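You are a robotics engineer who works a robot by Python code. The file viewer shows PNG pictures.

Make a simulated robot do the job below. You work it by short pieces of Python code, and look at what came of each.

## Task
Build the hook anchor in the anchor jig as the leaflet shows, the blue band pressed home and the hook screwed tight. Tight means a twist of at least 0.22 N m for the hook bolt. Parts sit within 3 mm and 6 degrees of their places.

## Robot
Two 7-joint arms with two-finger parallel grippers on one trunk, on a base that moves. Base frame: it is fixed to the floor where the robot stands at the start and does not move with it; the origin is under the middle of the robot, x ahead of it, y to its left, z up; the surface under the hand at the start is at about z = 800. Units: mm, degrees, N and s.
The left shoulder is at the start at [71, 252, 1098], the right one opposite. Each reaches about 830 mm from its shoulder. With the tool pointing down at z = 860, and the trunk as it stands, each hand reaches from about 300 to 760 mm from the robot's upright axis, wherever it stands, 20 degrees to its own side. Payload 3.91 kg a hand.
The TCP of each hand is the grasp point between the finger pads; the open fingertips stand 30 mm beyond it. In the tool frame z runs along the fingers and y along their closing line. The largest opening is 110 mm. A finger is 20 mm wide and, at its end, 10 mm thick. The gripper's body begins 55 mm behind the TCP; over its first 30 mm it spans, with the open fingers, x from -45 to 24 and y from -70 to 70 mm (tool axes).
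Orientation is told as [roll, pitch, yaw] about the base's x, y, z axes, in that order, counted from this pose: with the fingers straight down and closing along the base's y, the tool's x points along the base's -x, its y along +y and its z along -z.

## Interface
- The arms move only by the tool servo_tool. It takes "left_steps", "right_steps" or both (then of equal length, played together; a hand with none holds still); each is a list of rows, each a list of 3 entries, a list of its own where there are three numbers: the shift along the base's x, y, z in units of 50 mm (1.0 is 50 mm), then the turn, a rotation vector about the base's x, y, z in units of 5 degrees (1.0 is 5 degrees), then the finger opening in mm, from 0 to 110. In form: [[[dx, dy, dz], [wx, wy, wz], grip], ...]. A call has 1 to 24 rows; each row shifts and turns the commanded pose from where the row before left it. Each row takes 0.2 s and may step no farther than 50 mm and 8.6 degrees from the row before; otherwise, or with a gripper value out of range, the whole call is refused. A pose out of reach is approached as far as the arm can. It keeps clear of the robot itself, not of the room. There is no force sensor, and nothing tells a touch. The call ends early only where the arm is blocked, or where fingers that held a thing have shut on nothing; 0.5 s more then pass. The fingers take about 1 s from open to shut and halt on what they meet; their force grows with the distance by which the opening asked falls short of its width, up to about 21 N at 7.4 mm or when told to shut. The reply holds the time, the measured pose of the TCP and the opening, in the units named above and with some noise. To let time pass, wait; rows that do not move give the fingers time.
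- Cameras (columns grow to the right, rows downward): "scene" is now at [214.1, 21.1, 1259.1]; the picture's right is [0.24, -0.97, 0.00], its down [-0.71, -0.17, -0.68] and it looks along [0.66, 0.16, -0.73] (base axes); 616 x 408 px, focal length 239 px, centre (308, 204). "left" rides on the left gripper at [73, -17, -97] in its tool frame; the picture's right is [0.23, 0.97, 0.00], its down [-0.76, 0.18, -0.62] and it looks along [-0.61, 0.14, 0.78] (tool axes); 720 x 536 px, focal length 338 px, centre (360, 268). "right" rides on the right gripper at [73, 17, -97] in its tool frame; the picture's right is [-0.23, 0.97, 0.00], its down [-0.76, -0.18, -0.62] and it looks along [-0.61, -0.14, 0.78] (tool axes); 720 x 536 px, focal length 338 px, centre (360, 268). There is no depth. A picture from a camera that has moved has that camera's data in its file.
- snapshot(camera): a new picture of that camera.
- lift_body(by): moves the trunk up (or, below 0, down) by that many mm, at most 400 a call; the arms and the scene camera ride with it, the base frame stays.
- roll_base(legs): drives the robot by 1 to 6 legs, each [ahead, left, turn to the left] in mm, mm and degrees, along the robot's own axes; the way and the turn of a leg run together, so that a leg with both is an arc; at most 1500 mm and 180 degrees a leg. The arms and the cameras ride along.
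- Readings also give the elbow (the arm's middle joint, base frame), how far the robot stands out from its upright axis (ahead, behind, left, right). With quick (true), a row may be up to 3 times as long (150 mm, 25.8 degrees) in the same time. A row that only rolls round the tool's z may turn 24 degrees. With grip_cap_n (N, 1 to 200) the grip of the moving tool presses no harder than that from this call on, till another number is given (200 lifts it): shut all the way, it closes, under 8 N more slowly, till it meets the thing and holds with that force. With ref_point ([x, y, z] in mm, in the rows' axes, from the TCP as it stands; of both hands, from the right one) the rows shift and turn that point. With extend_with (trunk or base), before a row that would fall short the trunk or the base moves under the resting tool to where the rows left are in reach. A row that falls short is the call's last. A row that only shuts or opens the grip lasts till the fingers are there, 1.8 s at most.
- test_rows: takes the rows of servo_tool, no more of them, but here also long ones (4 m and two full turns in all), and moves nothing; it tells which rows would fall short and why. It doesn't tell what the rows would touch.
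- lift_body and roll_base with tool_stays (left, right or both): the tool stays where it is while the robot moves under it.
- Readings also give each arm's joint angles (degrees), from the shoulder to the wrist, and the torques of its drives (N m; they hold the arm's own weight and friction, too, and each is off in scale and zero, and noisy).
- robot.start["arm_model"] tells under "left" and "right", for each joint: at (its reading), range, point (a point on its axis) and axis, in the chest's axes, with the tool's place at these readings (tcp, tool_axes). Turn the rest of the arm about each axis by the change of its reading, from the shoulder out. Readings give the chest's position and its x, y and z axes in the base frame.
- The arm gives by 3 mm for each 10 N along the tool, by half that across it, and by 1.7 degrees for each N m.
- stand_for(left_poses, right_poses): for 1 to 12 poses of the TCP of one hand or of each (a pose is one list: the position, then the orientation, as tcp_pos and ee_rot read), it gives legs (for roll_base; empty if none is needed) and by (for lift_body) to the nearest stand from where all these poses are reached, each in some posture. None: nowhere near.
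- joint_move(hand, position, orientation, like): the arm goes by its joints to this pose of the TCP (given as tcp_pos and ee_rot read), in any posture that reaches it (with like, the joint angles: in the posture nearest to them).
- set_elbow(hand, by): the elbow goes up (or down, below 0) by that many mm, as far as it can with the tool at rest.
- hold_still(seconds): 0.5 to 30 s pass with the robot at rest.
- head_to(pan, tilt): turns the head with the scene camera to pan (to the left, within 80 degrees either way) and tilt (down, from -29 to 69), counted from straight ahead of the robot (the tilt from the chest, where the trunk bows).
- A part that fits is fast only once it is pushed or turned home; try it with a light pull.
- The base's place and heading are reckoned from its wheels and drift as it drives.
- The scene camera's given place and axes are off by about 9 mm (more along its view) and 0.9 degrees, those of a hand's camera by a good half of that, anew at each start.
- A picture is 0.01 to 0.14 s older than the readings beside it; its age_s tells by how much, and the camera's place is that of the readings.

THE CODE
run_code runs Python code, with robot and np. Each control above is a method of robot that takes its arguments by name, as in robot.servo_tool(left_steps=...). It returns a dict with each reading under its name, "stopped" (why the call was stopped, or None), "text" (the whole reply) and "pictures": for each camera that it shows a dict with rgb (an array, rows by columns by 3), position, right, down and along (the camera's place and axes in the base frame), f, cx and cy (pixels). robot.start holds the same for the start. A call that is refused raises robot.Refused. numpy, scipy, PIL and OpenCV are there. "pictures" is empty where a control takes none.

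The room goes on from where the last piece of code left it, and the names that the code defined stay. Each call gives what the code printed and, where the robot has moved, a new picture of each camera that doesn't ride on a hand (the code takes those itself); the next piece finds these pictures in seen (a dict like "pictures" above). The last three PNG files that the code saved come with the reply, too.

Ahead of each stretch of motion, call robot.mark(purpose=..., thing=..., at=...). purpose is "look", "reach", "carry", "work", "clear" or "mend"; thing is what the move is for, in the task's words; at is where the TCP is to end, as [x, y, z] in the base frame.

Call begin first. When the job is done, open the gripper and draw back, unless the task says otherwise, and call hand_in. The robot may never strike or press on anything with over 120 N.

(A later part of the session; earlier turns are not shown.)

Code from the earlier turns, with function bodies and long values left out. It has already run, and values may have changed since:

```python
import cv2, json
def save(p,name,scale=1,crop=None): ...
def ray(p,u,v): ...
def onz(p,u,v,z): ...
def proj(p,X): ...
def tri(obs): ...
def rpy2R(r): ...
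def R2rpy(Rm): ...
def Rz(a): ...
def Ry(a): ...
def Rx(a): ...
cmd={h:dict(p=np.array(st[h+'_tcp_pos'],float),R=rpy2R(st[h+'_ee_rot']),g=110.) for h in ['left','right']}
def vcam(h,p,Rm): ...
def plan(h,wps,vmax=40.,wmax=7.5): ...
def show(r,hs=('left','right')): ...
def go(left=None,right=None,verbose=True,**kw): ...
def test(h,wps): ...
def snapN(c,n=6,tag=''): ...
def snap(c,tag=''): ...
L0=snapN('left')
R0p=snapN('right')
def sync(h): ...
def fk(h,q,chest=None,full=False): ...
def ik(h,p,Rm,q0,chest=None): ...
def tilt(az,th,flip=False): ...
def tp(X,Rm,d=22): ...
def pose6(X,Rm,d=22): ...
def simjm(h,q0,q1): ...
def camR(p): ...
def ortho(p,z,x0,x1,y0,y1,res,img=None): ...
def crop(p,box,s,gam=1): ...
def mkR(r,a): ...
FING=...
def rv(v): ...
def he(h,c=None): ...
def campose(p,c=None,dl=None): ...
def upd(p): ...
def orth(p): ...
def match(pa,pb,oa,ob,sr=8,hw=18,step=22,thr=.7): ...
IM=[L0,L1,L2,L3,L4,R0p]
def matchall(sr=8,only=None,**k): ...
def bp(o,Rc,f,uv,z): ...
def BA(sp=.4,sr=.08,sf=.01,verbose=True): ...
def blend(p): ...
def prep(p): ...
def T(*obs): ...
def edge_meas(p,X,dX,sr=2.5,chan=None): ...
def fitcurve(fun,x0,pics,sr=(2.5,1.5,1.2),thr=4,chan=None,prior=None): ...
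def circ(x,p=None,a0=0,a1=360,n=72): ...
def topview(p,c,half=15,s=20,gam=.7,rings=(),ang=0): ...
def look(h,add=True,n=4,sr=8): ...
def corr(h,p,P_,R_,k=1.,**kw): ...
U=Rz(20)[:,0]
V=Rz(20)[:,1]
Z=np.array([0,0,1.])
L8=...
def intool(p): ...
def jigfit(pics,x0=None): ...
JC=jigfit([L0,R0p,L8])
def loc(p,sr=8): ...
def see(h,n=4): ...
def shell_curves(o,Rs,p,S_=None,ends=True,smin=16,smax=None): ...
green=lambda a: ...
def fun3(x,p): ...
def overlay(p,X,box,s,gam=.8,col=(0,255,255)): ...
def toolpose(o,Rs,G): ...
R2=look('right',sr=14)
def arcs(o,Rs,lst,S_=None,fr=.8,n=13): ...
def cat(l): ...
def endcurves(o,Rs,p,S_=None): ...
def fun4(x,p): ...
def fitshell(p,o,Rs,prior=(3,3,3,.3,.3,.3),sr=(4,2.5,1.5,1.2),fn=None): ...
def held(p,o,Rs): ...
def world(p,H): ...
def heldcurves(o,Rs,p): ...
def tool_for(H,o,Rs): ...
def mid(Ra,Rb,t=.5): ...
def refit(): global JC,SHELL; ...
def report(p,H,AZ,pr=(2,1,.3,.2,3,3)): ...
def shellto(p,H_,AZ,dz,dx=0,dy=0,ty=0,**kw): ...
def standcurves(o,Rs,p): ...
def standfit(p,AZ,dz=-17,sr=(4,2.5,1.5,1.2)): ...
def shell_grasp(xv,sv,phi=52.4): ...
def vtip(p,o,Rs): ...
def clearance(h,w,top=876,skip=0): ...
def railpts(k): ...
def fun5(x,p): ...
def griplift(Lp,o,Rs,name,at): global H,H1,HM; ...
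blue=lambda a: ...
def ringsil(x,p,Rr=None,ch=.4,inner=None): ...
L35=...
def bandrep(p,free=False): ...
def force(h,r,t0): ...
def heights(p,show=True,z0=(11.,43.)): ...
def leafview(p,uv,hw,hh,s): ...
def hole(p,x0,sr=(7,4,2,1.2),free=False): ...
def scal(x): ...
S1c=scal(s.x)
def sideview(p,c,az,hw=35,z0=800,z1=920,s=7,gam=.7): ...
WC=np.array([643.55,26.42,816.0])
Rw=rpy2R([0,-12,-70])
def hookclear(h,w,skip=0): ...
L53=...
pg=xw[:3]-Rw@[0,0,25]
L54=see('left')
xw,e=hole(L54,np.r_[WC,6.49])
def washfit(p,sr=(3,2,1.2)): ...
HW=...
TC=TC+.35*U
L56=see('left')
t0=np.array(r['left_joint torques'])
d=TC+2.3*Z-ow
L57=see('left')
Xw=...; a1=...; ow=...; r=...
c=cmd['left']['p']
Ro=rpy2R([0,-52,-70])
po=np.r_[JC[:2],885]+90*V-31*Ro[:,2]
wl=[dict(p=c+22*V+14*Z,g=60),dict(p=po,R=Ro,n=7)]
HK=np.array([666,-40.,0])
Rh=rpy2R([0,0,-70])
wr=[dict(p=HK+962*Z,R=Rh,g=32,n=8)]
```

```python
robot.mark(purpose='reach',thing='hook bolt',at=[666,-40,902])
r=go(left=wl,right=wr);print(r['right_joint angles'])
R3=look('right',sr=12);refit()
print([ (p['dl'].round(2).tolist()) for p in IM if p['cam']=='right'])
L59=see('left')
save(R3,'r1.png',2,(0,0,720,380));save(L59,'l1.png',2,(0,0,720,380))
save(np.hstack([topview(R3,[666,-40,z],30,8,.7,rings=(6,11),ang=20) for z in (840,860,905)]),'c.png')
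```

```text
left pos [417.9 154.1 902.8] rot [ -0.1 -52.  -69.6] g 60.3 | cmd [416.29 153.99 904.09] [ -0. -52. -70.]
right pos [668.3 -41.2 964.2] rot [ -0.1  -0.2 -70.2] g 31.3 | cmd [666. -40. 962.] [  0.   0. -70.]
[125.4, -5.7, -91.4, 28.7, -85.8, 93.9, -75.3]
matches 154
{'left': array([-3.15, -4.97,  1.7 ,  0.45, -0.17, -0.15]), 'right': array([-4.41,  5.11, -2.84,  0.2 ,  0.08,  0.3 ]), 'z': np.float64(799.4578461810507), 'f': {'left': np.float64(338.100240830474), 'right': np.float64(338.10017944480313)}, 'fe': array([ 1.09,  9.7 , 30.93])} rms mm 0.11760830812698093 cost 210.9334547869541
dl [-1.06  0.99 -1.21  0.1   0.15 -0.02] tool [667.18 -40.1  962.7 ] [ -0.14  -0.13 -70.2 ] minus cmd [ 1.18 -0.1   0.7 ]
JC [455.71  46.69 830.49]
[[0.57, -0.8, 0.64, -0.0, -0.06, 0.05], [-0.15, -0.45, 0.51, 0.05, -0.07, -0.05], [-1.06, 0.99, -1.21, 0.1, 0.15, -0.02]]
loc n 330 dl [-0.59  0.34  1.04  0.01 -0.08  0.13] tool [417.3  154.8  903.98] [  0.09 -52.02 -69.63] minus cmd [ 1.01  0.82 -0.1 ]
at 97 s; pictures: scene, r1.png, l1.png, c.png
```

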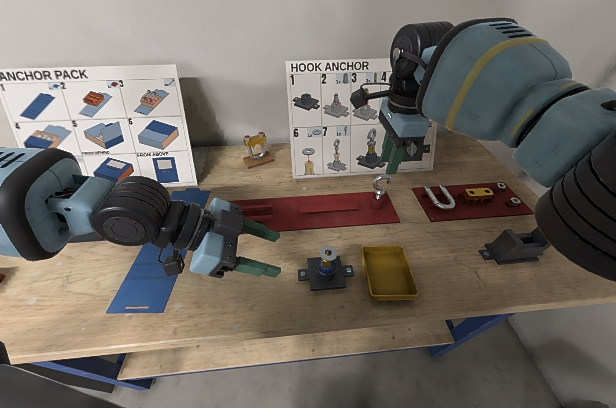

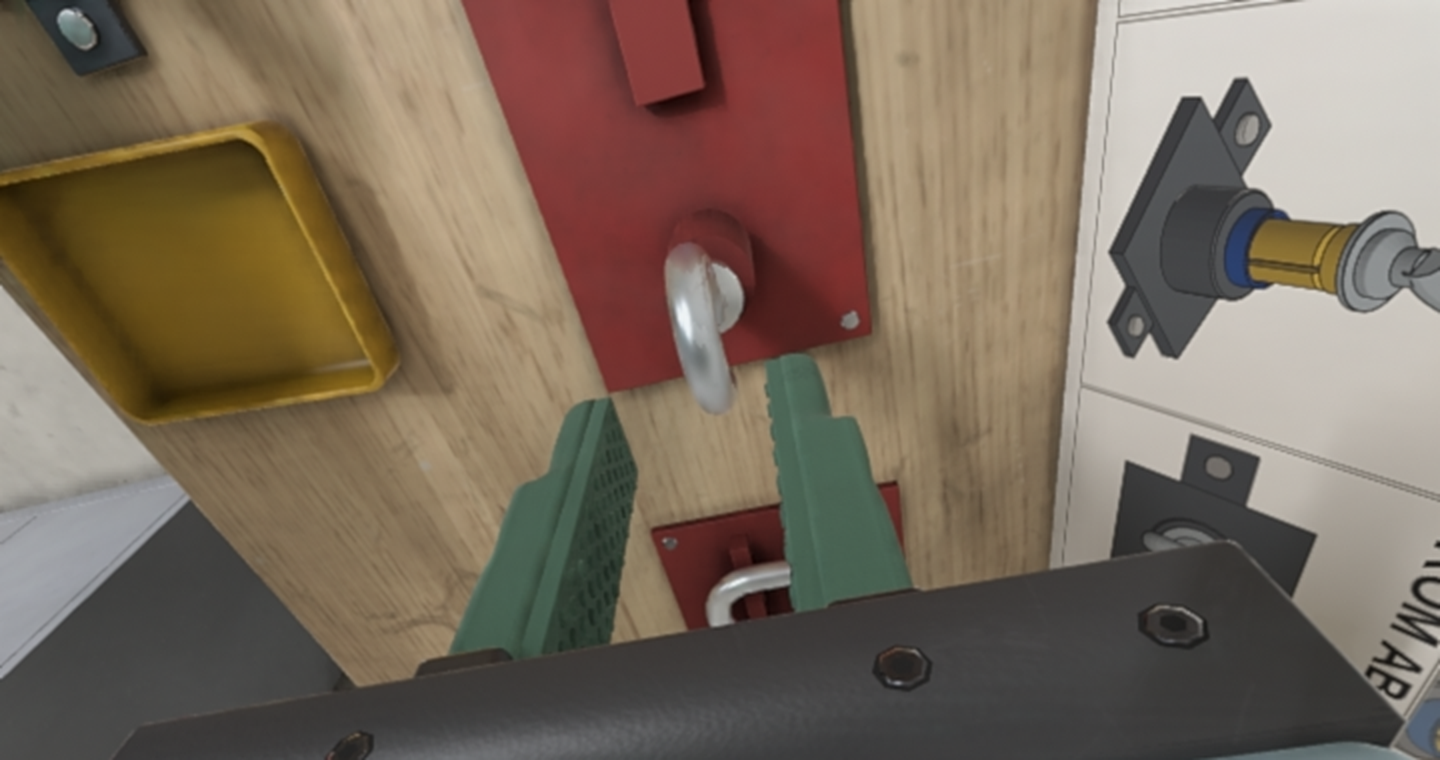

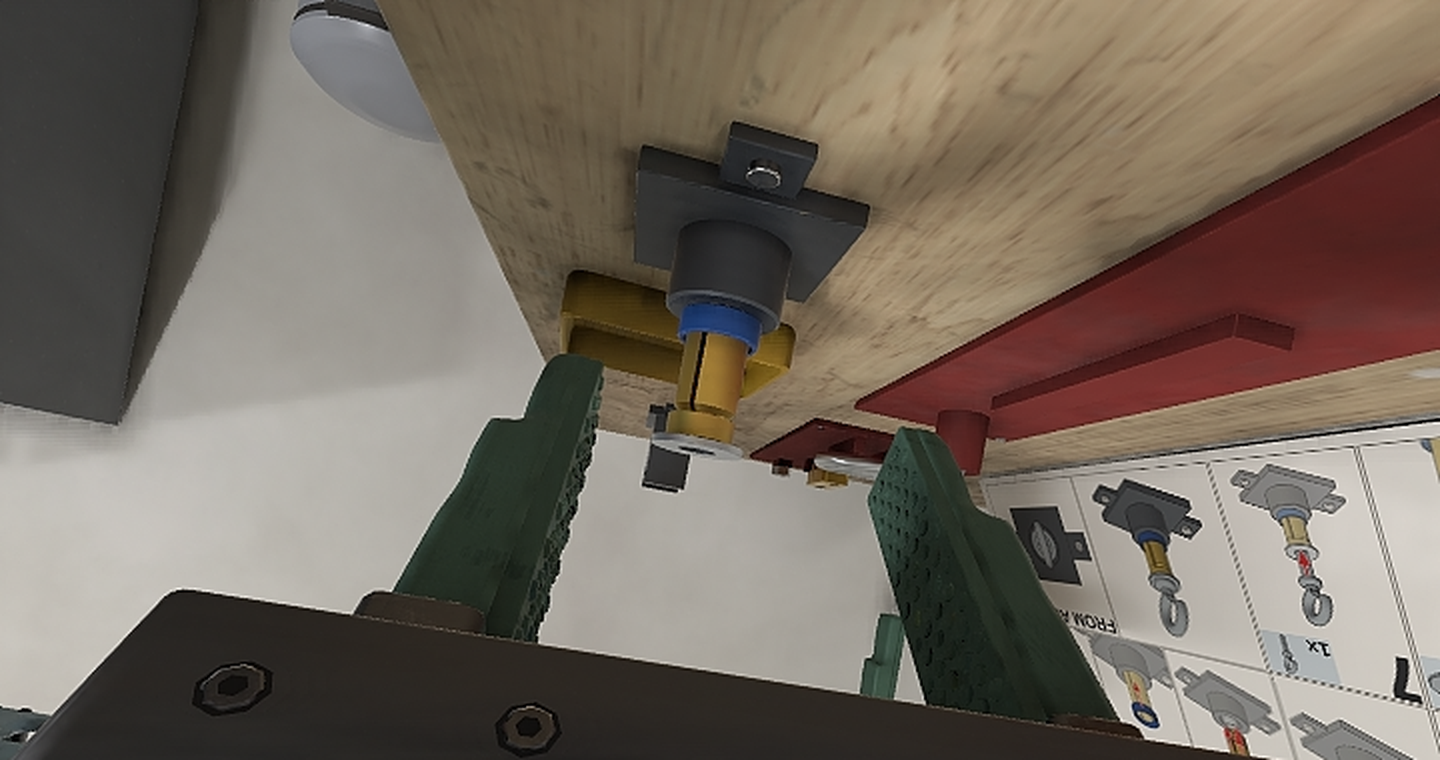

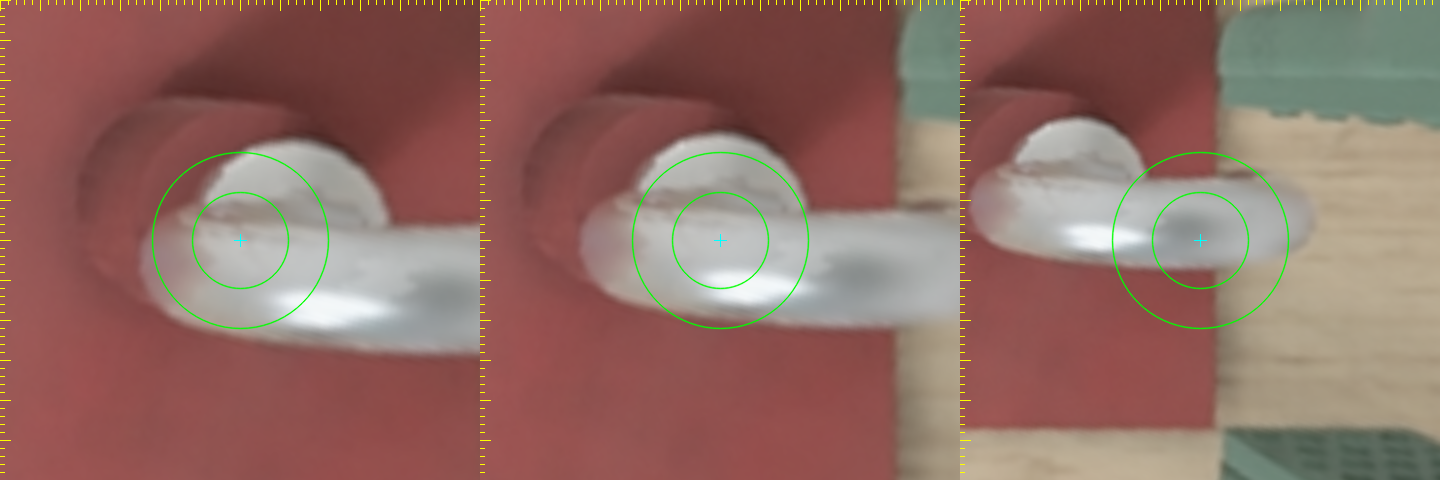

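```python
def torsil(c,Rr,Rm,rt,p,t0=-10,t1=235,n=30):
    """ring plane = Rr x,z ; angle from +x (open side) over the top"""
    t=np.radians(np.linspace(t0,t1,n));C=c+Rm*np.c_[np.cos(t),0*t,np.sin(t)]@Rr.T;Tn=np.c_[-np.sin(t),0*t,np.cos(t)]@Rr.T
    d=C-p['position'];d/=np.linalg.norm(d,axis=1)[:,None];N=np.cross(Tn,d);N/=np.linalg.norm(N,axis=1)[:,None]
    return np.vstack([C+rt*N,C-rt*N]),np.vstack([Tn,Tn])
def funh(x,p): return torsil(x[:3],Rz(x[3]),x[4],x[5],p,*((-5,150,30) if p is R3 else (100,230,15) if p is R0p else (-5,230,30)))
xh,e,n=fitcurve(funh,[668,-39.2,888,-70,18,4.8],[R3,R0p,S1c],sr=(3,2,1.2),chan=lambda a:a[...,2],thr=5);print(xh,e,n)
loc(L53);loc(L35)
print('holder',fitcurve(circ,[668,-39.2,838,12.8],[L53,R2,L0,R0p],sr=(3,2,1.2),thr=2))
print('holder base',fitcurve(lambda x,p:circ(x,a0=np.degrees(np.arctan2(*(p['position']-HK)[1::-1]))-70,a1=np.degrees(np.arctan2(*(p['position']-HK)[1::-1]))+70,n=30),[668,-39.2,803.6,12.8],[L53,R2,L0,R0p,R3,L35,L8],sr=(3,2,1.2),thr=2))
save(np.hstack([overlay(R3,np.vstack([funh(xh,R3)[0],circ(np.r_[xh[:2],861,11])[0]]),(310,95,400,215),6),overlay(S1c,funh(xh,S1c)[0],(365,168,395,208),18),overlay(R0p,funh(xh,R0p)[0],(385,250,430,310),12)]),'c.png')
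```

```text
[666.99 -35.86 889.95 -69.3   17.51   5.11] 0.29 119
loc n 230 dl [-0.09 -1.28  0.75  0.04 -0.02 -0.03] tool [640.98  36.   862.82] [  0.14 -12.04 -69.81] minus cmd [ 224.69 -117.98  -41.26]
loc n 168 dl [-0.36 -1.03 -0.48 -0.02  0.01  0.04] tool [609.16 123.22 868.76] [   0.1    -0.54 -159.76] minus cmd [192.87 -30.77 -35.33]
holder (array([668.33, -40.68, 839.19,  14.51]), 0.28, 248)
holder base (array([668.42, -41.06, 805.53,  15.02]), 0.15, 211)
at 97 s; pictures: c.png
```

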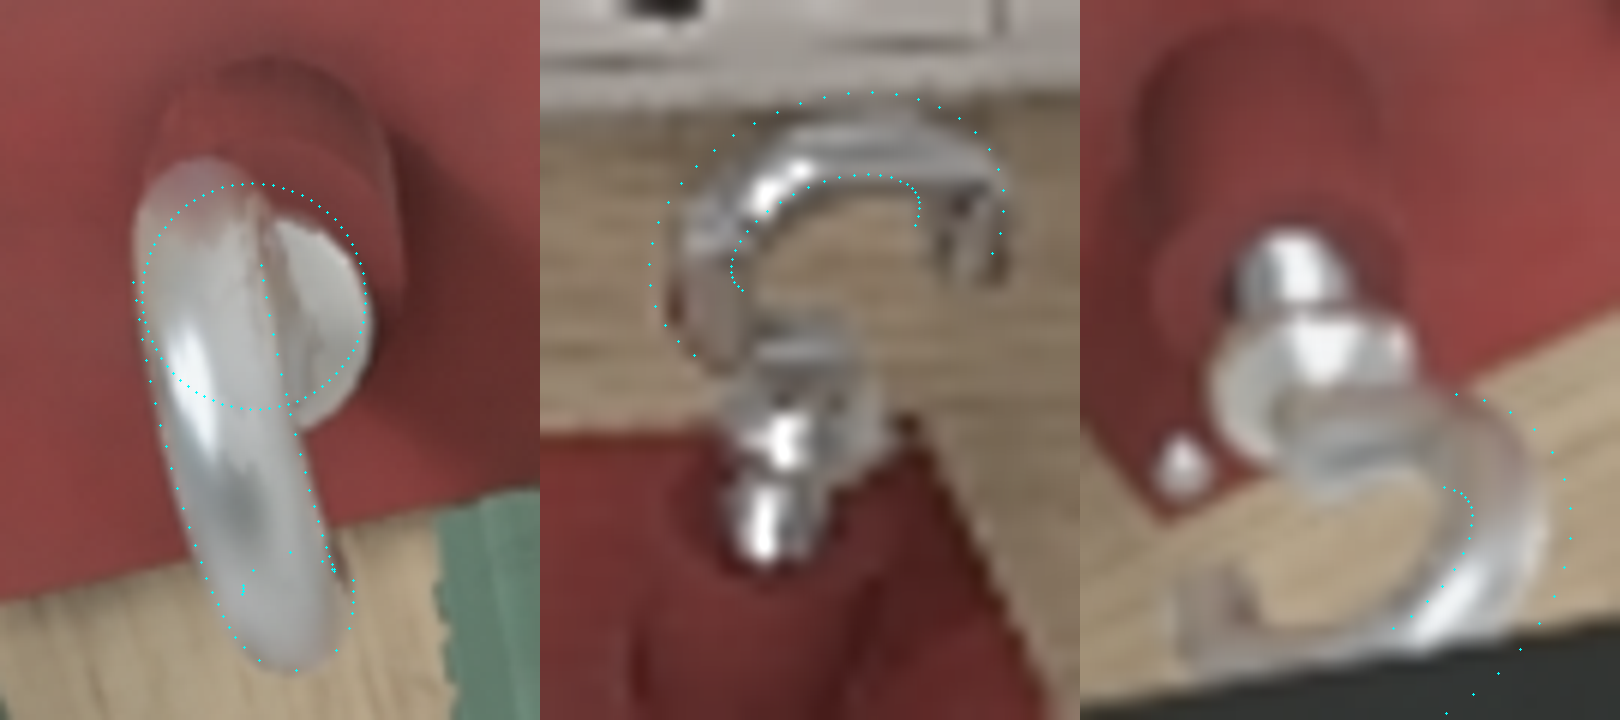

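```python
def funh(x,p): return torsil(x[:3],Rz(x[3]),x[4],x[5],p,*((20,215,40) if p is R3 else (125,230,15) if p is R0p else (5,230,30)))
gray=lambda a:a[...,2]*1.6-a[...,0]
xh,e,n=fitcurve(funh,[668,-38.3,886.5,-70,17.5,5],[R3,R0p,S1c],sr=(2,1.5,1.2),chan=gray,thr=4);print(xh,e,n)
xc,e,n=fitcurve(lambda x,p:circ(x,a0=-50,a1=75,n=30) if p is R3 else circ(x,a0=-130,a1=-30,n=20),[668.2,-39.5,861,11],[R3,R0p],sr=(2,1.5,1.2),chan=gray);print('collar',xc,e)
save(np.hstack([overlay(R3,np.vstack([funh(xh,R3)[0],circ(xc)[0]]),(310,95,400,215),6),overlay(S1c,np.vstack([funh(xh,S1c)[0],circ(xc)[0]]),(365,168,395,208),18),overlay(R0p,np.vstack([funh(xh,R0p)[0],circ(xc)[0]]),(385,250,430,310),12)]),'c.png')
save(np.hstack([sideview(L59,JC,20,25,820,890,12),sideview(L53,[668.3,-40.7],20,25,800,870,12)]),'d.png')
```

```text
[666.99 -36.05 891.33 -69.38  16.21   5.11] 0.34 147
collar [667.74 -39.41 859.25  11.32] 0.09
at 97 s; pictures: c.png, d.png
```

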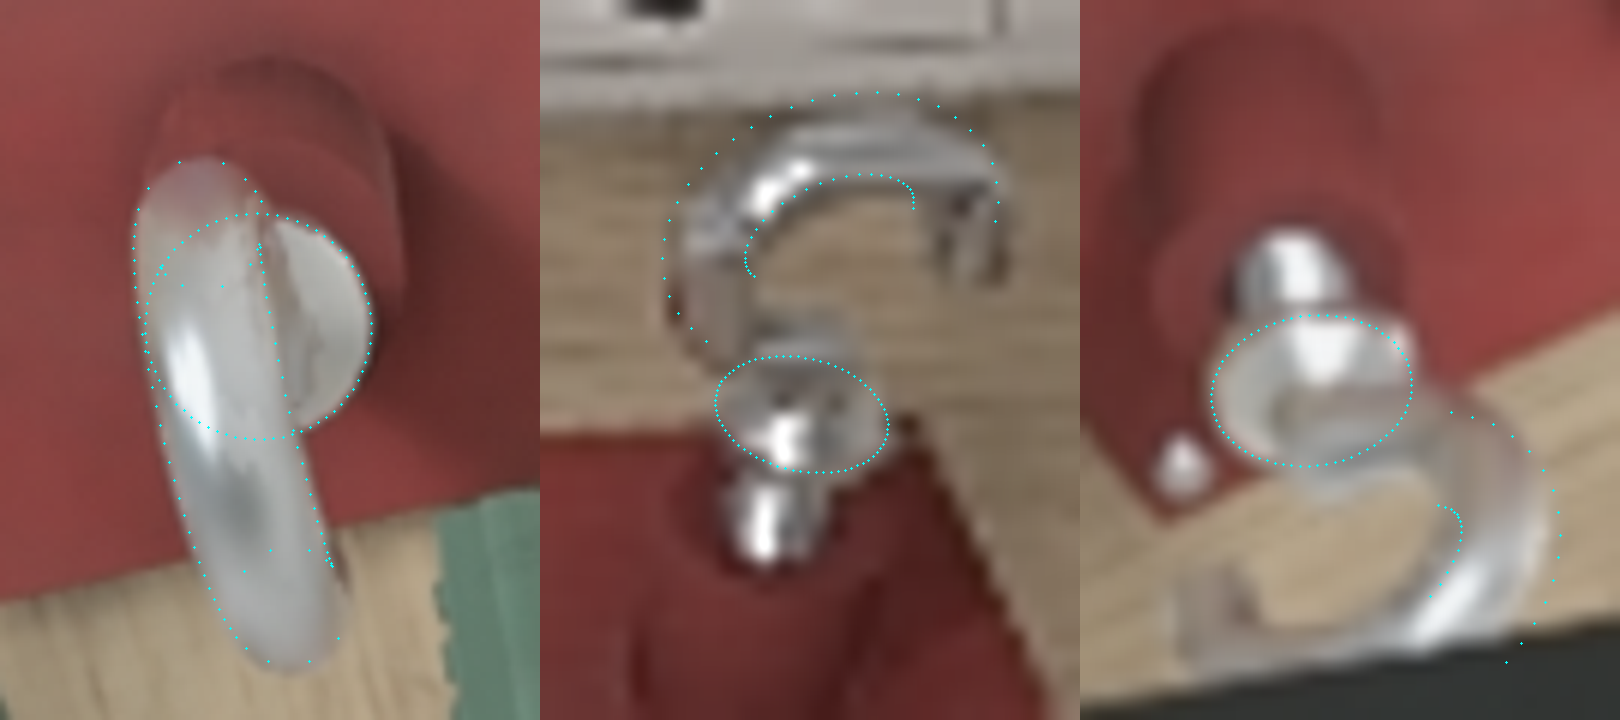

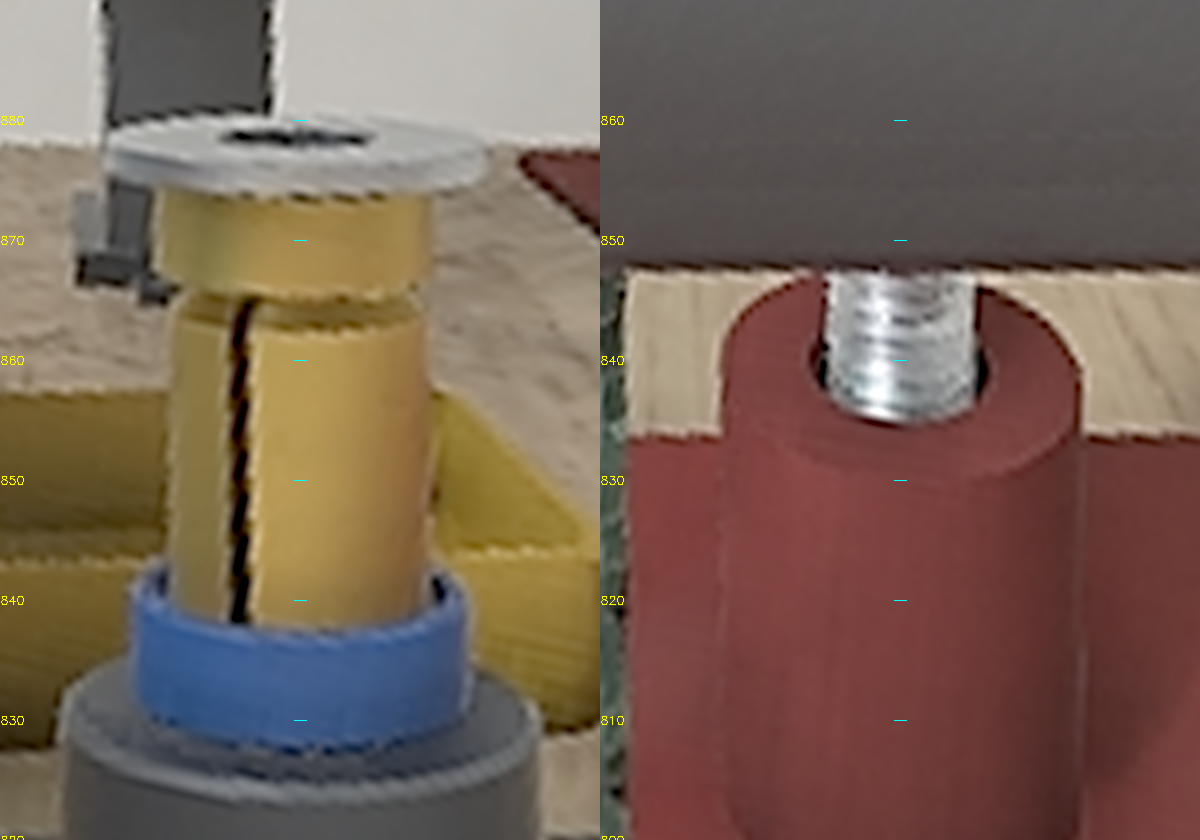

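```python
Rh=rpy2R([0,-1.5,-69.5]);pg=np.array([667.5,-38.4,902.5])
r=go(right=[corr('right',R3,pg,Rh,k=.9,n=3)])
R4=see('right');print(r['right_joint torques'])
save(np.hstack([overlay(R4,np.vstack([funh(xh,R3)[0],circ(xc)[0],circ(np.r_[668.33,-40.7,839.2,15])[0]]),(295,130,425,340),5,.7),sideview(R4,[668,-39.5],20,25,795,900,10)]),'c.png')
```

```text
right pos [668.8 -39.7 902.6] rot [ -0.1  -1.2 -69.3] g 31.3 | cmd [666.44 -38.31 901.87] [  0.13  -1.38 -69.32]
loc n 248 dl [-0.6  -0.79  0.06  0.06 -0.01 -0.01] tool [667.85 -40.03 902.7 ] [ -0.02  -1.06 -69.32] minus cmd [ 1.41 -1.71  0.83]
[23.68, 0.35, 7.24, -1.1, 0.0, -0.35, -0.1]
at 99 s; pictures: scene, c.png
```

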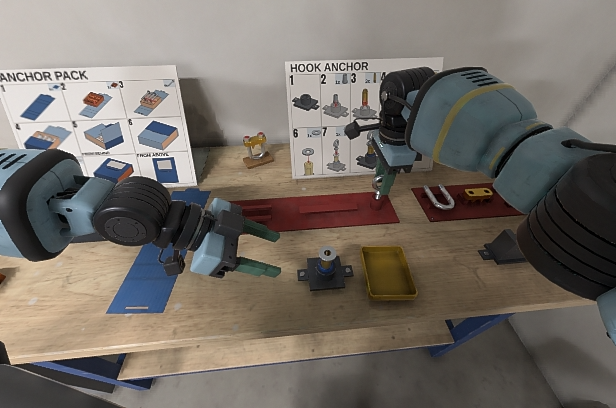

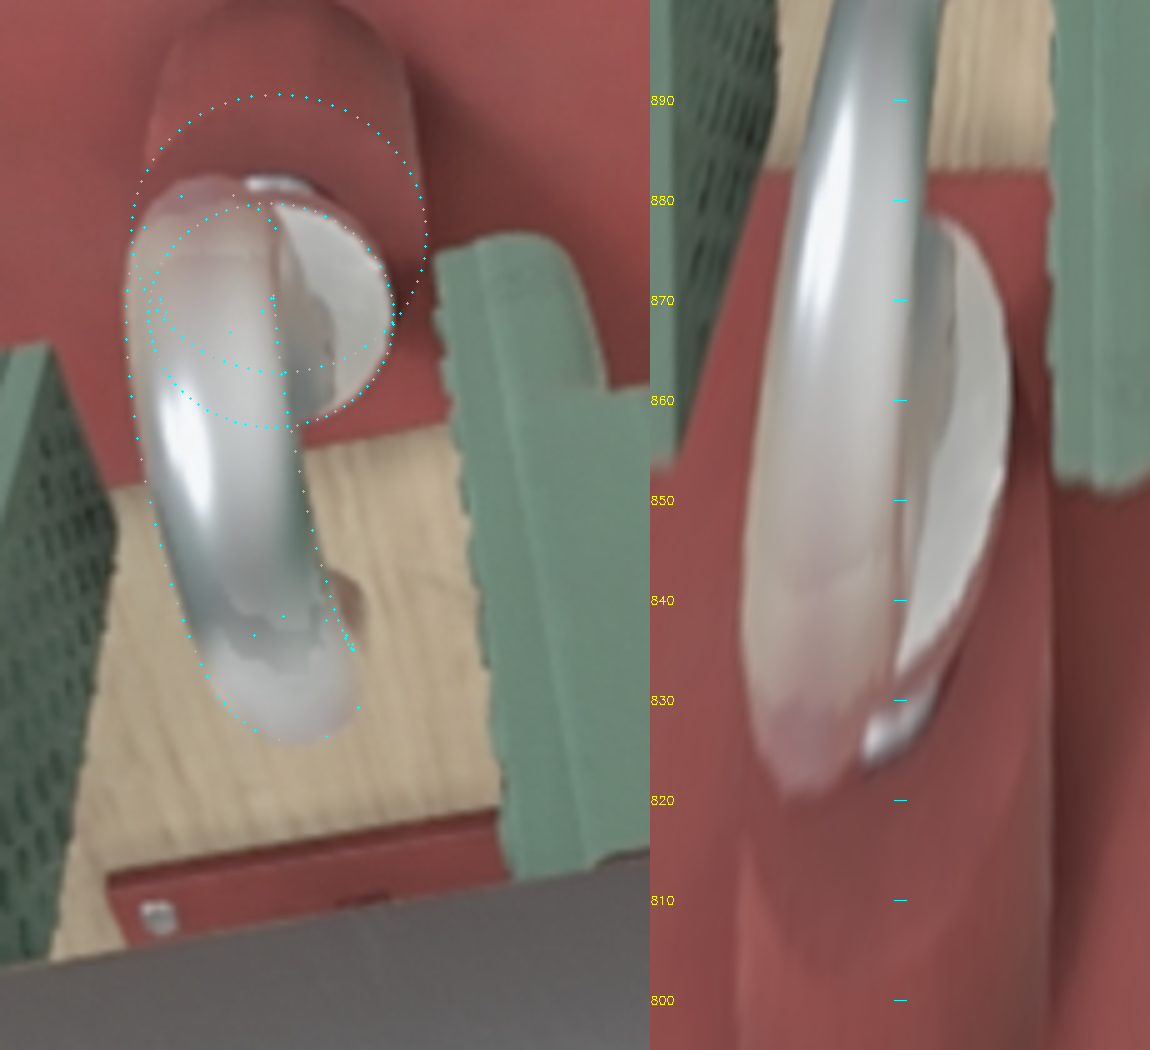

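```python
def funh(x,p): return torsil(x[:3],Rz(x[3]),x[4],x[5],p,*((15,225,70) if p in_(R3,R4) else (125,230,15))) if False else None
```

```text
Traceback (most recent call last):
  File "code73", line 2
    def funh(x,p): return torsil(x[:3],Rz(x[3]),x[4],x[5],p,*((15,225,70) if p in_(R3,R4) else (125,230,15))) if False else None
                                                                               ^^^
SyntaxError: Invalid star expression
at 99 s; pictures: none, as the robot has not moved
```

```python
def funh(x,p):
    if p is R0p: return torsil(x[:3],Rz(x[3]),x[4],x[5],p,130,225,15)
    X,D=torsil(x[:3],Rz(x[3]),x[4],x[5],p,10,230,440)
    uv=proj(p,X).astype(np.float32);h=cv2.convexHull(uv,returnPoints=False).ravel() if 'hull' not in p else p['hull']
    if 'hull' not in p:
        keep=[h[0]]
        for k in h:
            if np.linalg.norm(uv[k]-uv[keep[-1]])>2.5: keep.append(k)
        p['hull']=h=np.array(keep)
    k2=np.where((h%440)==439,h-1,h+1);D=X[k2]-X[h]
    return X[h],D/np.linalg.norm(D,axis=1)[:,None]
xh,e,n=fitcurve(funh,[667.2,-37,889,-69.4,17.6,5.1],[R3,R4,R0p],sr=(4,2.5,1.5),chan=lambda a:a[...,2]*1.6-a[...,0]*.8,thr=2);print(xh,e,n)
xc,e,n=fitcurve(lambda x,p:circ(x,a0=-50,a1=85,n=30) if p is not R0p else circ(x,a0=-130,a1=-30,n=20),[668.2,-39.5,859.5,11.3],[R3,R4,R0p],sr=(2,1.5,1.2),chan=gray);print('collar',xc,e)
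print(held(R4,xh[:3],np.eye(3))[0],held(R4,xc[:3],np.eye(3))[0])
save(np.hstack([overlay(R4,np.vstack([funh(xh,R4)[0],circ(xc)[0]]),(310,160,400,290),6),overlay(R0p,np.vstack([torsil(xh[:3],Rz(xh[3]),xh[4],xh[5],R0p)[0],circ(xc)[0]]),(385,245,430,310),12)]),'c.png')
save(np.hstack([sideview(p,[668.33,-40.7],-70,30,820,920,8) for p in (R0p,R2,S1c)]),'d.png')
```

```text
[667.19 -37.37 887.79 -69.54  16.67   5.39] 0.22 124
collar [667.82 -39.58 858.77  11.18] 0.17
[ 2.99  0.33 14.85] [ 1.25  0.15 43.91]
at 99 s; pictures: c.png, d.png
```

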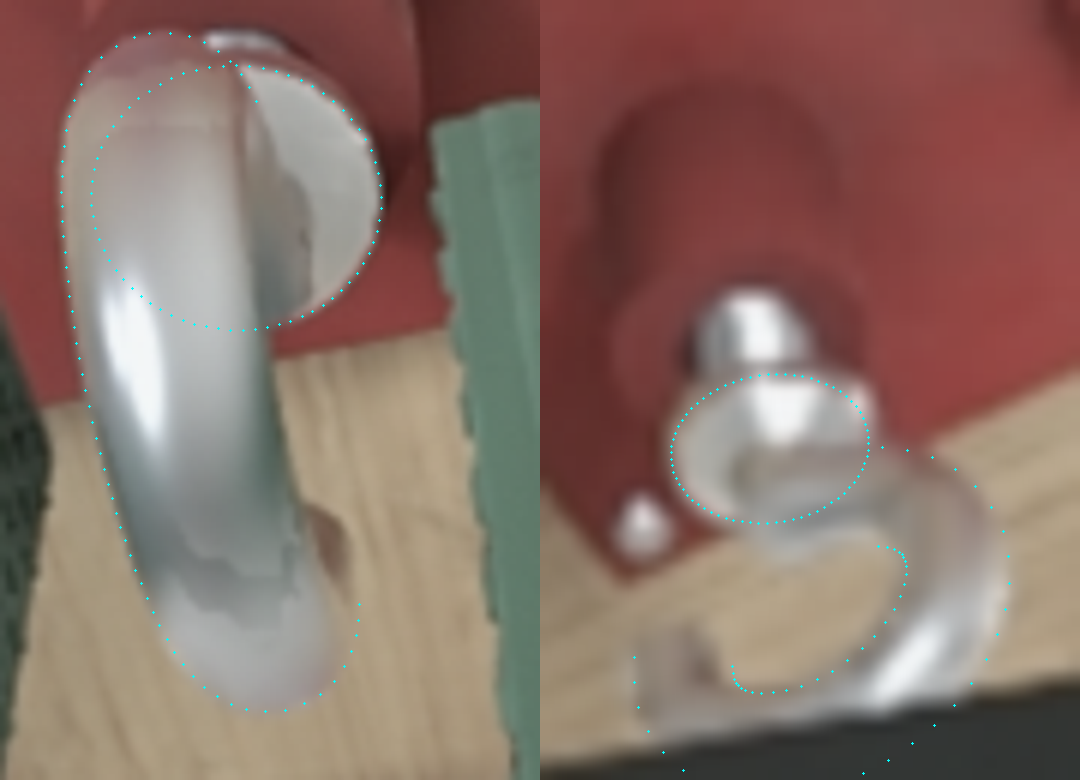

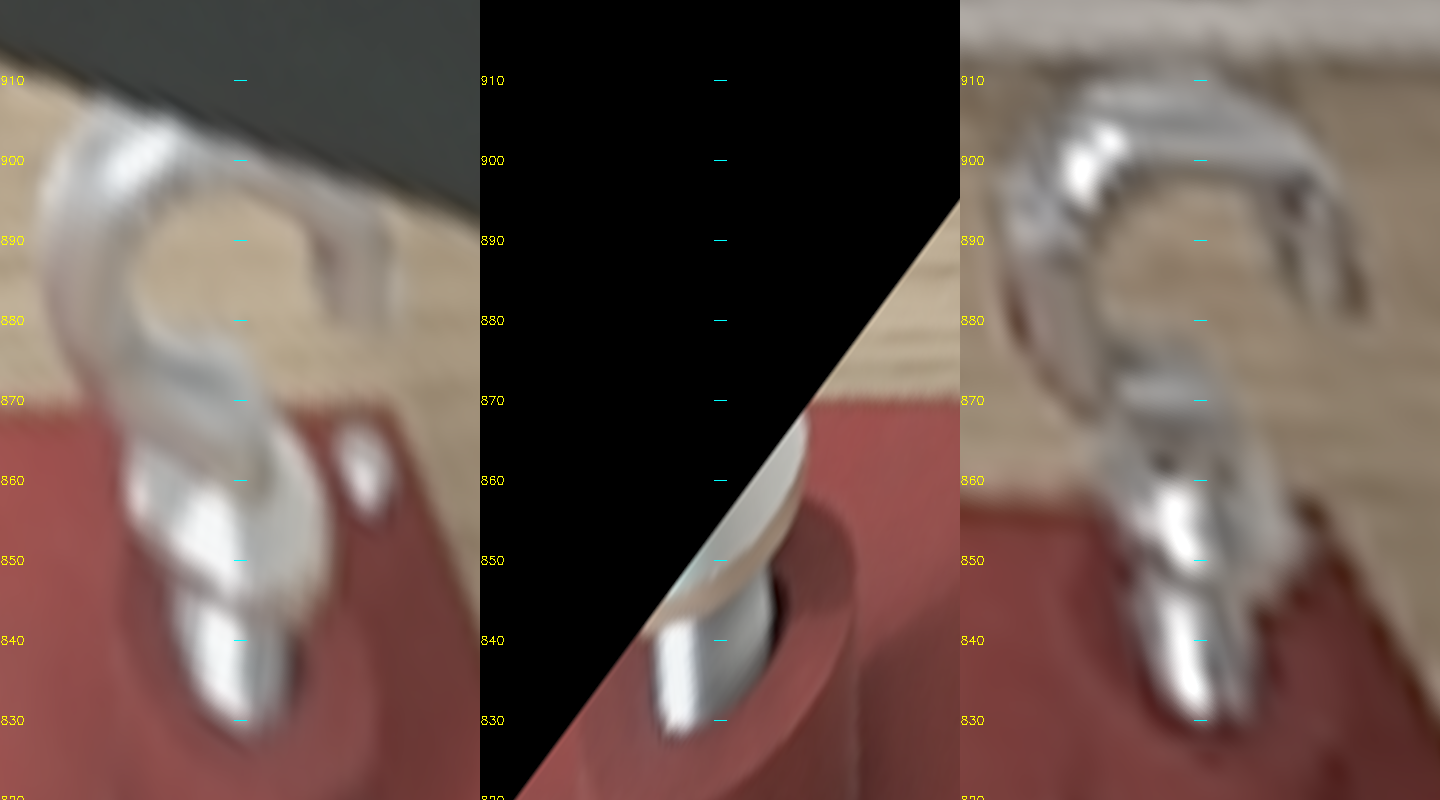

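```python
Rh=rpy2R([0,-2.4,-69.5]);pg=np.array([668.4,-40.65,902.7])+3.7*V
r=go(right=[corr('right',R4,pg,Rh,k=1,g=20),dict(g=0)],grip_cap_n=200)
R5=see('right');print(r['right_joint torques'])
robot.mark(purpose='carry',thing='hook bolt',at=[JC[0],JC[1],935])
c=cmd['right']['p']
Rj=rpy2R([0,0,20]);pp=np.r_[JC[:2],990]
w=[dict(p=c-46*Rh[:,2],n=4),dict(p=pp+(c-pp)*[.3,.3,0]+8*Z,R=mid(Rh,Rj,.8),w=8.3),dict(p=pp,R=Rj,n=3)]
rr=robot.test_rows(right_steps=plan('right',w)[0]);print(rr['text'])
if 'every row' in rr['text'] and 6<r['right_gripper_width']<13:
    r=go(right=w);print(r['text'])
    R6=see('right');L60=see('left')
    save(np.hstack([crop(R5,(295,130,425,340),4,.7),crop(R6,(295,130,425,340),4,.7)]),'c.png')
    save(np.hstack([sideview(L60,JC,20,30,850,960,10),sideview(R6,JC,-70,30,830,940,10)]),'d.png')
```

```text
right pos [667.2 -36.  903.9] rot [  0.2  -2.7 -69.4] g 10.8 | cmd [665.72 -35.46 901.87] [  0.15  -2.72 -69.51]
loc n 272 dl [-0.15 -0.62  0.11  0.03 -0.04  0.04] tool [667.46 -36.63 903.66] [  0.22  -2.62 -69.29] minus cmd [ 1.73 -1.17  1.79]
[24.39, -0.1, 7.44, -1.36, 0.0, -0.38, -0.08]
every row is in reach
right pos [455.8  45.7 992.1] rot [-0.2  0.1 20. ] g 10.8 | cmd [455.71  46.69 990.  ] [ 0.  0. 20.]
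t: 102.9
left_tcp_pos: [418.4, 153.9, 902.4]
left_ee_rot: [0.0, -51.9, -69.7]
left_gripper_width: 60.3
left_joint angles: [133.1, 67.5, -121.1, 133.9, 87.0, -21.2, -8.2]
left_joint torques: [11.17, -1.57, 7.01, 0.45, 0.18, 0.63, 0.16]
left_elbow: [221.5, 551.1, 1117.3]
right_tcp_pos: [455.8, 45.7, 992.1]
right_ee_rot: [-0.2, 0.1, 20.0]
right_gripper_width: 10.8
right_joint angles: [128.8, 5.8, -85.9, 90.3, -81.2, 95.2, -114.8]
right_joint torques: [18.72, 2.6, 12.26, -1.07, 0.09, -0.28, 0.01]
right_elbow: [402.5, -255.9, 1151.5]
right joints allow a turn about the tool's z of: [310.0, -50.0]
trunk travel left (down, up): [-362.0, 152.0]
robot x, y, heading: [2.5, 2.6, 0.0]
stands out: [505.0, 303.0, 622.0, 320.0]
chest position: [54.8, 0.5, 1106.2]
chest axes: [[0.8661, 0.0, -0.4999], [0.0, 1.0, 0.0], [0.4999, 0.0, 0.8661]]
head pan, tilt: [13.8, 46.8]
loc n 795 dl [ 1.11 -1.   -0.41 -0.03 -0.05  0.02] tool [456.65  45.27 991.31] [-0.26  0.06 19.98] minus cmd [ 0.94 -1.42  1.31]
loc n 329 dl [-0.16 -0.3   1.    0.04 -0.08  0.07] tool [417.63 153.67 903.93] [  0.07 -51.9  -69.63] minus cmd [ 1.34 -0.32 -0.16]
at 103 s; pictures: scene, c.png, d.png
```

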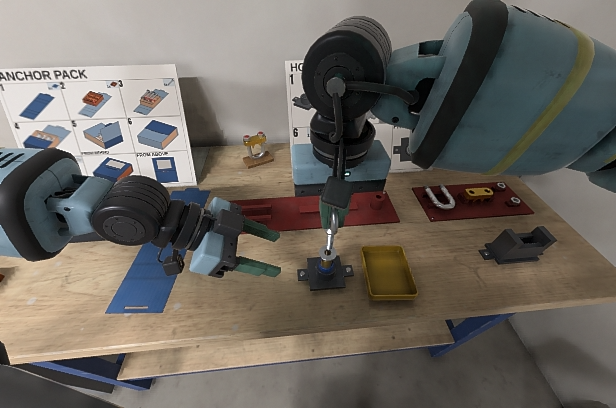

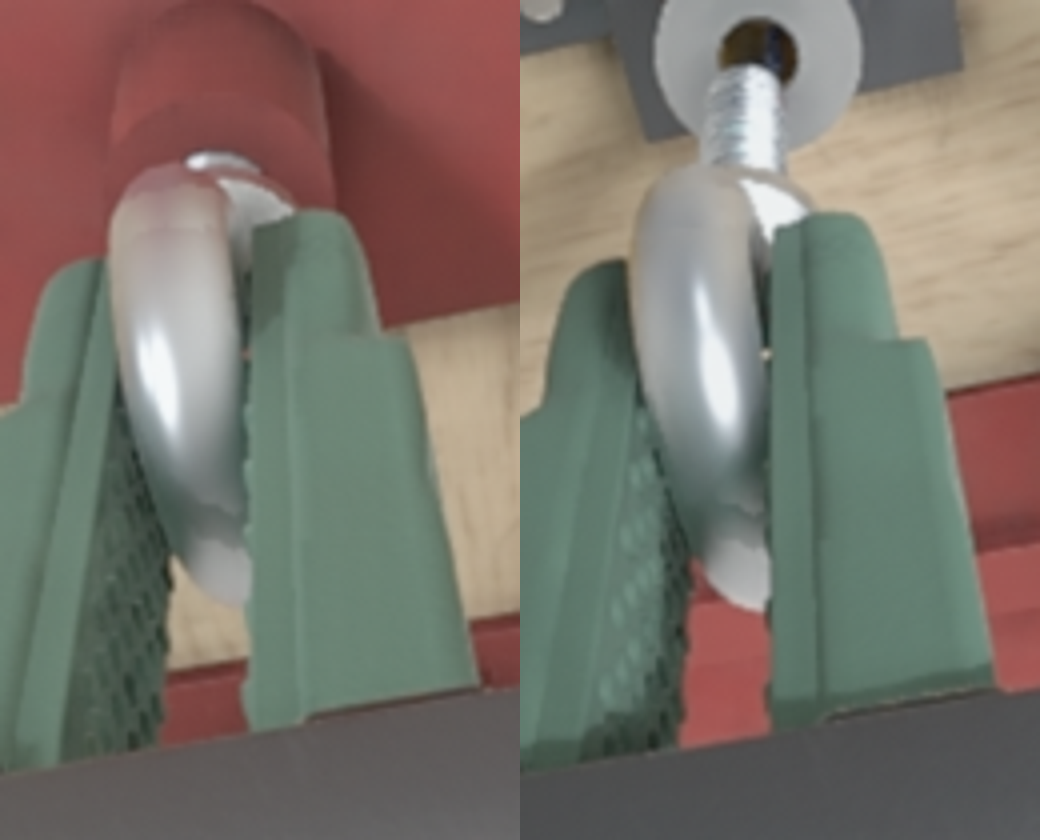

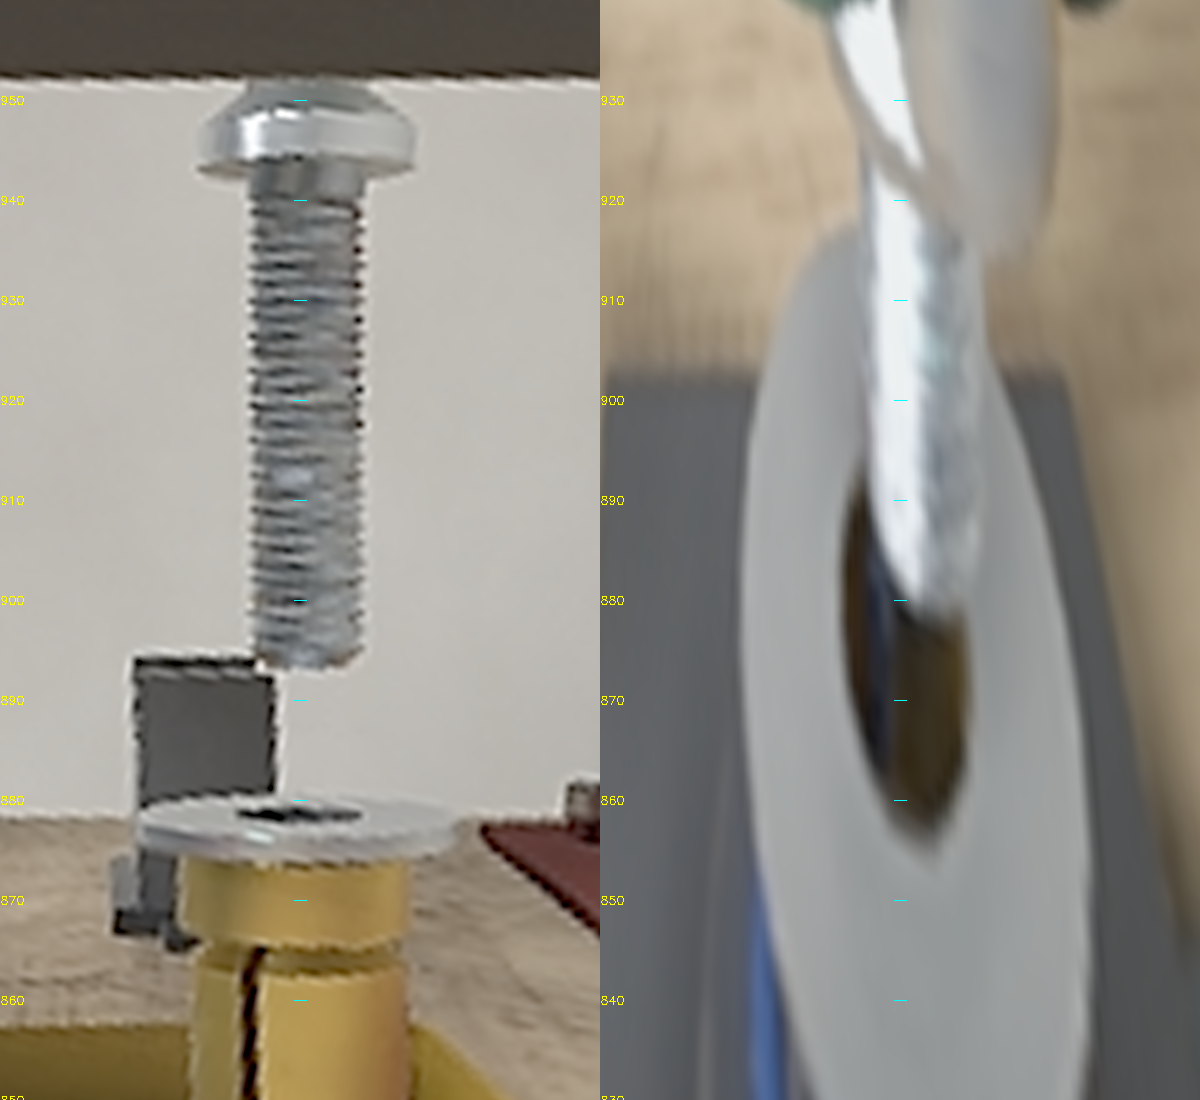

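```python
def cylsil(a,b,rad,p,n=24):
    C=a+(b-a)*np.linspace(0,1,n)[:,None];t=(b-a)/np.linalg.norm(b-a);N=np.cross(t,C-p['position']);N/=np.linalg.norm(N,axis=1)[:,None]
    return np.vstack([C+rad*N,C-rad*N]),np.tile(t,(2*n,1))
def shankfit(Rp_,Lp_):
    tip=Rp_['tp']+Rp_['tR']@[0,0,98]
    def fn(x,p):
        a=tip+[x[0],x[1],0];t=-Rp_['tR'][:,2]+[x[2],x[3],0]
        return cylsil(a+3*t,a+(44 if p is Lp_ else 28)*t,x[4] if p is Lp_ else x[5],p,60)
    x,e,n=fitcurve(fn,[0,0,0,0,5.5,5.7],[Rp_,Lp_],sr=(2.5,1.5),prior=[5,5,.01,.01,1,1],thr=3)
    wz=JC[2]+47.8
    fw=lambda x,p: cat([circ(np.r_[x[:2],wz,16.05],a0=80,a1=320),circ(np.r_[x[:2],wz,6.49],a0=140,a1=260,n=20)]) if p is Rp_ else cylsil(np.r_[x[:2],wz-10],np.r_[x[:2],wz-5],11.45,p,10)
    w_,e2,n=fitcurve(fw,JC[:2]+[0,-.5],[Rp_,Lp_])
    tp_=tip+[x[0],x[1],0]
    print('shank',x,e,'washer-JC',w_-JC[:2],e2,'tip - hole',tp_-np.r_[w_,wz],'tilt',np.degrees(-Rp_['tR'][:2,2]+x[2:4]))
    save(np.hstack([sideview(Lp_,JC,20,30,850,960,10),overlay(Rp_,np.vstack([fn(x,Rp_)[0],fw(w_,Rp_)[0]]),(320,110,390,220),10,.9,(255,0,0))]),'d.png')
    return tp_,np.r_[w_,wz]
tp_,wh=shankfit(R6,L60)
d=wh+2.5*Z-tp_;Q=rv(U*.3);lev=tp_-R6['tp']
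r=go(right=[dict(p=cmd['right']['p']+d-(Q@lev-lev),R=Q@cmd['right']['R'],n=2)])
R7=see('right');L61=see('left');tp_,wh=shankfit(R7,L61);t0=np.array(r['right_joint torques']);print(t0)
```

```text
shank [ 1.03 -0.67 -0.   -0.01  5.44  5.12] 0.2 washer-JC [-0.35 -0.41] 0.2 tip - hole [ 2.37 -2.13 15.02] tilt [-0.14 -0.09]
right pos [453.7  47.1 979.2] rot [ 0.3  0.1 19.9] g 10.8 | cmd [453.52  48.33 977.49] [ 0.3  0.  20. ]
loc n 759 dl [ 0.95 -0.23 -0.2  -0.02  0.03  0.02] tool [454.35  47.64 978.83] [ 0.31  0.11 19.9 ] minus cmd [ 0.84 -0.7   1.35]
loc n 326 dl [-0.07 -0.59  0.96  0.06 -0.07  0.07] tool [417.72 153.48 903.96] [  0.07 -51.88 -69.63] minus cmd [ 1.43 -0.5  -0.12]
shank [ 0.84 -0.91 -0.    0.01  5.46  5.18] 0.18 washer-JC [-0.37 -0.25] 0.21 tip - hole [-0.5   0.73  2.55] tilt [0.15 0.13]
[19.27  1.81 11.6  -1.07 -0.04 -0.23 -0.04]
at 104 s; pictures: scene, d.png
```

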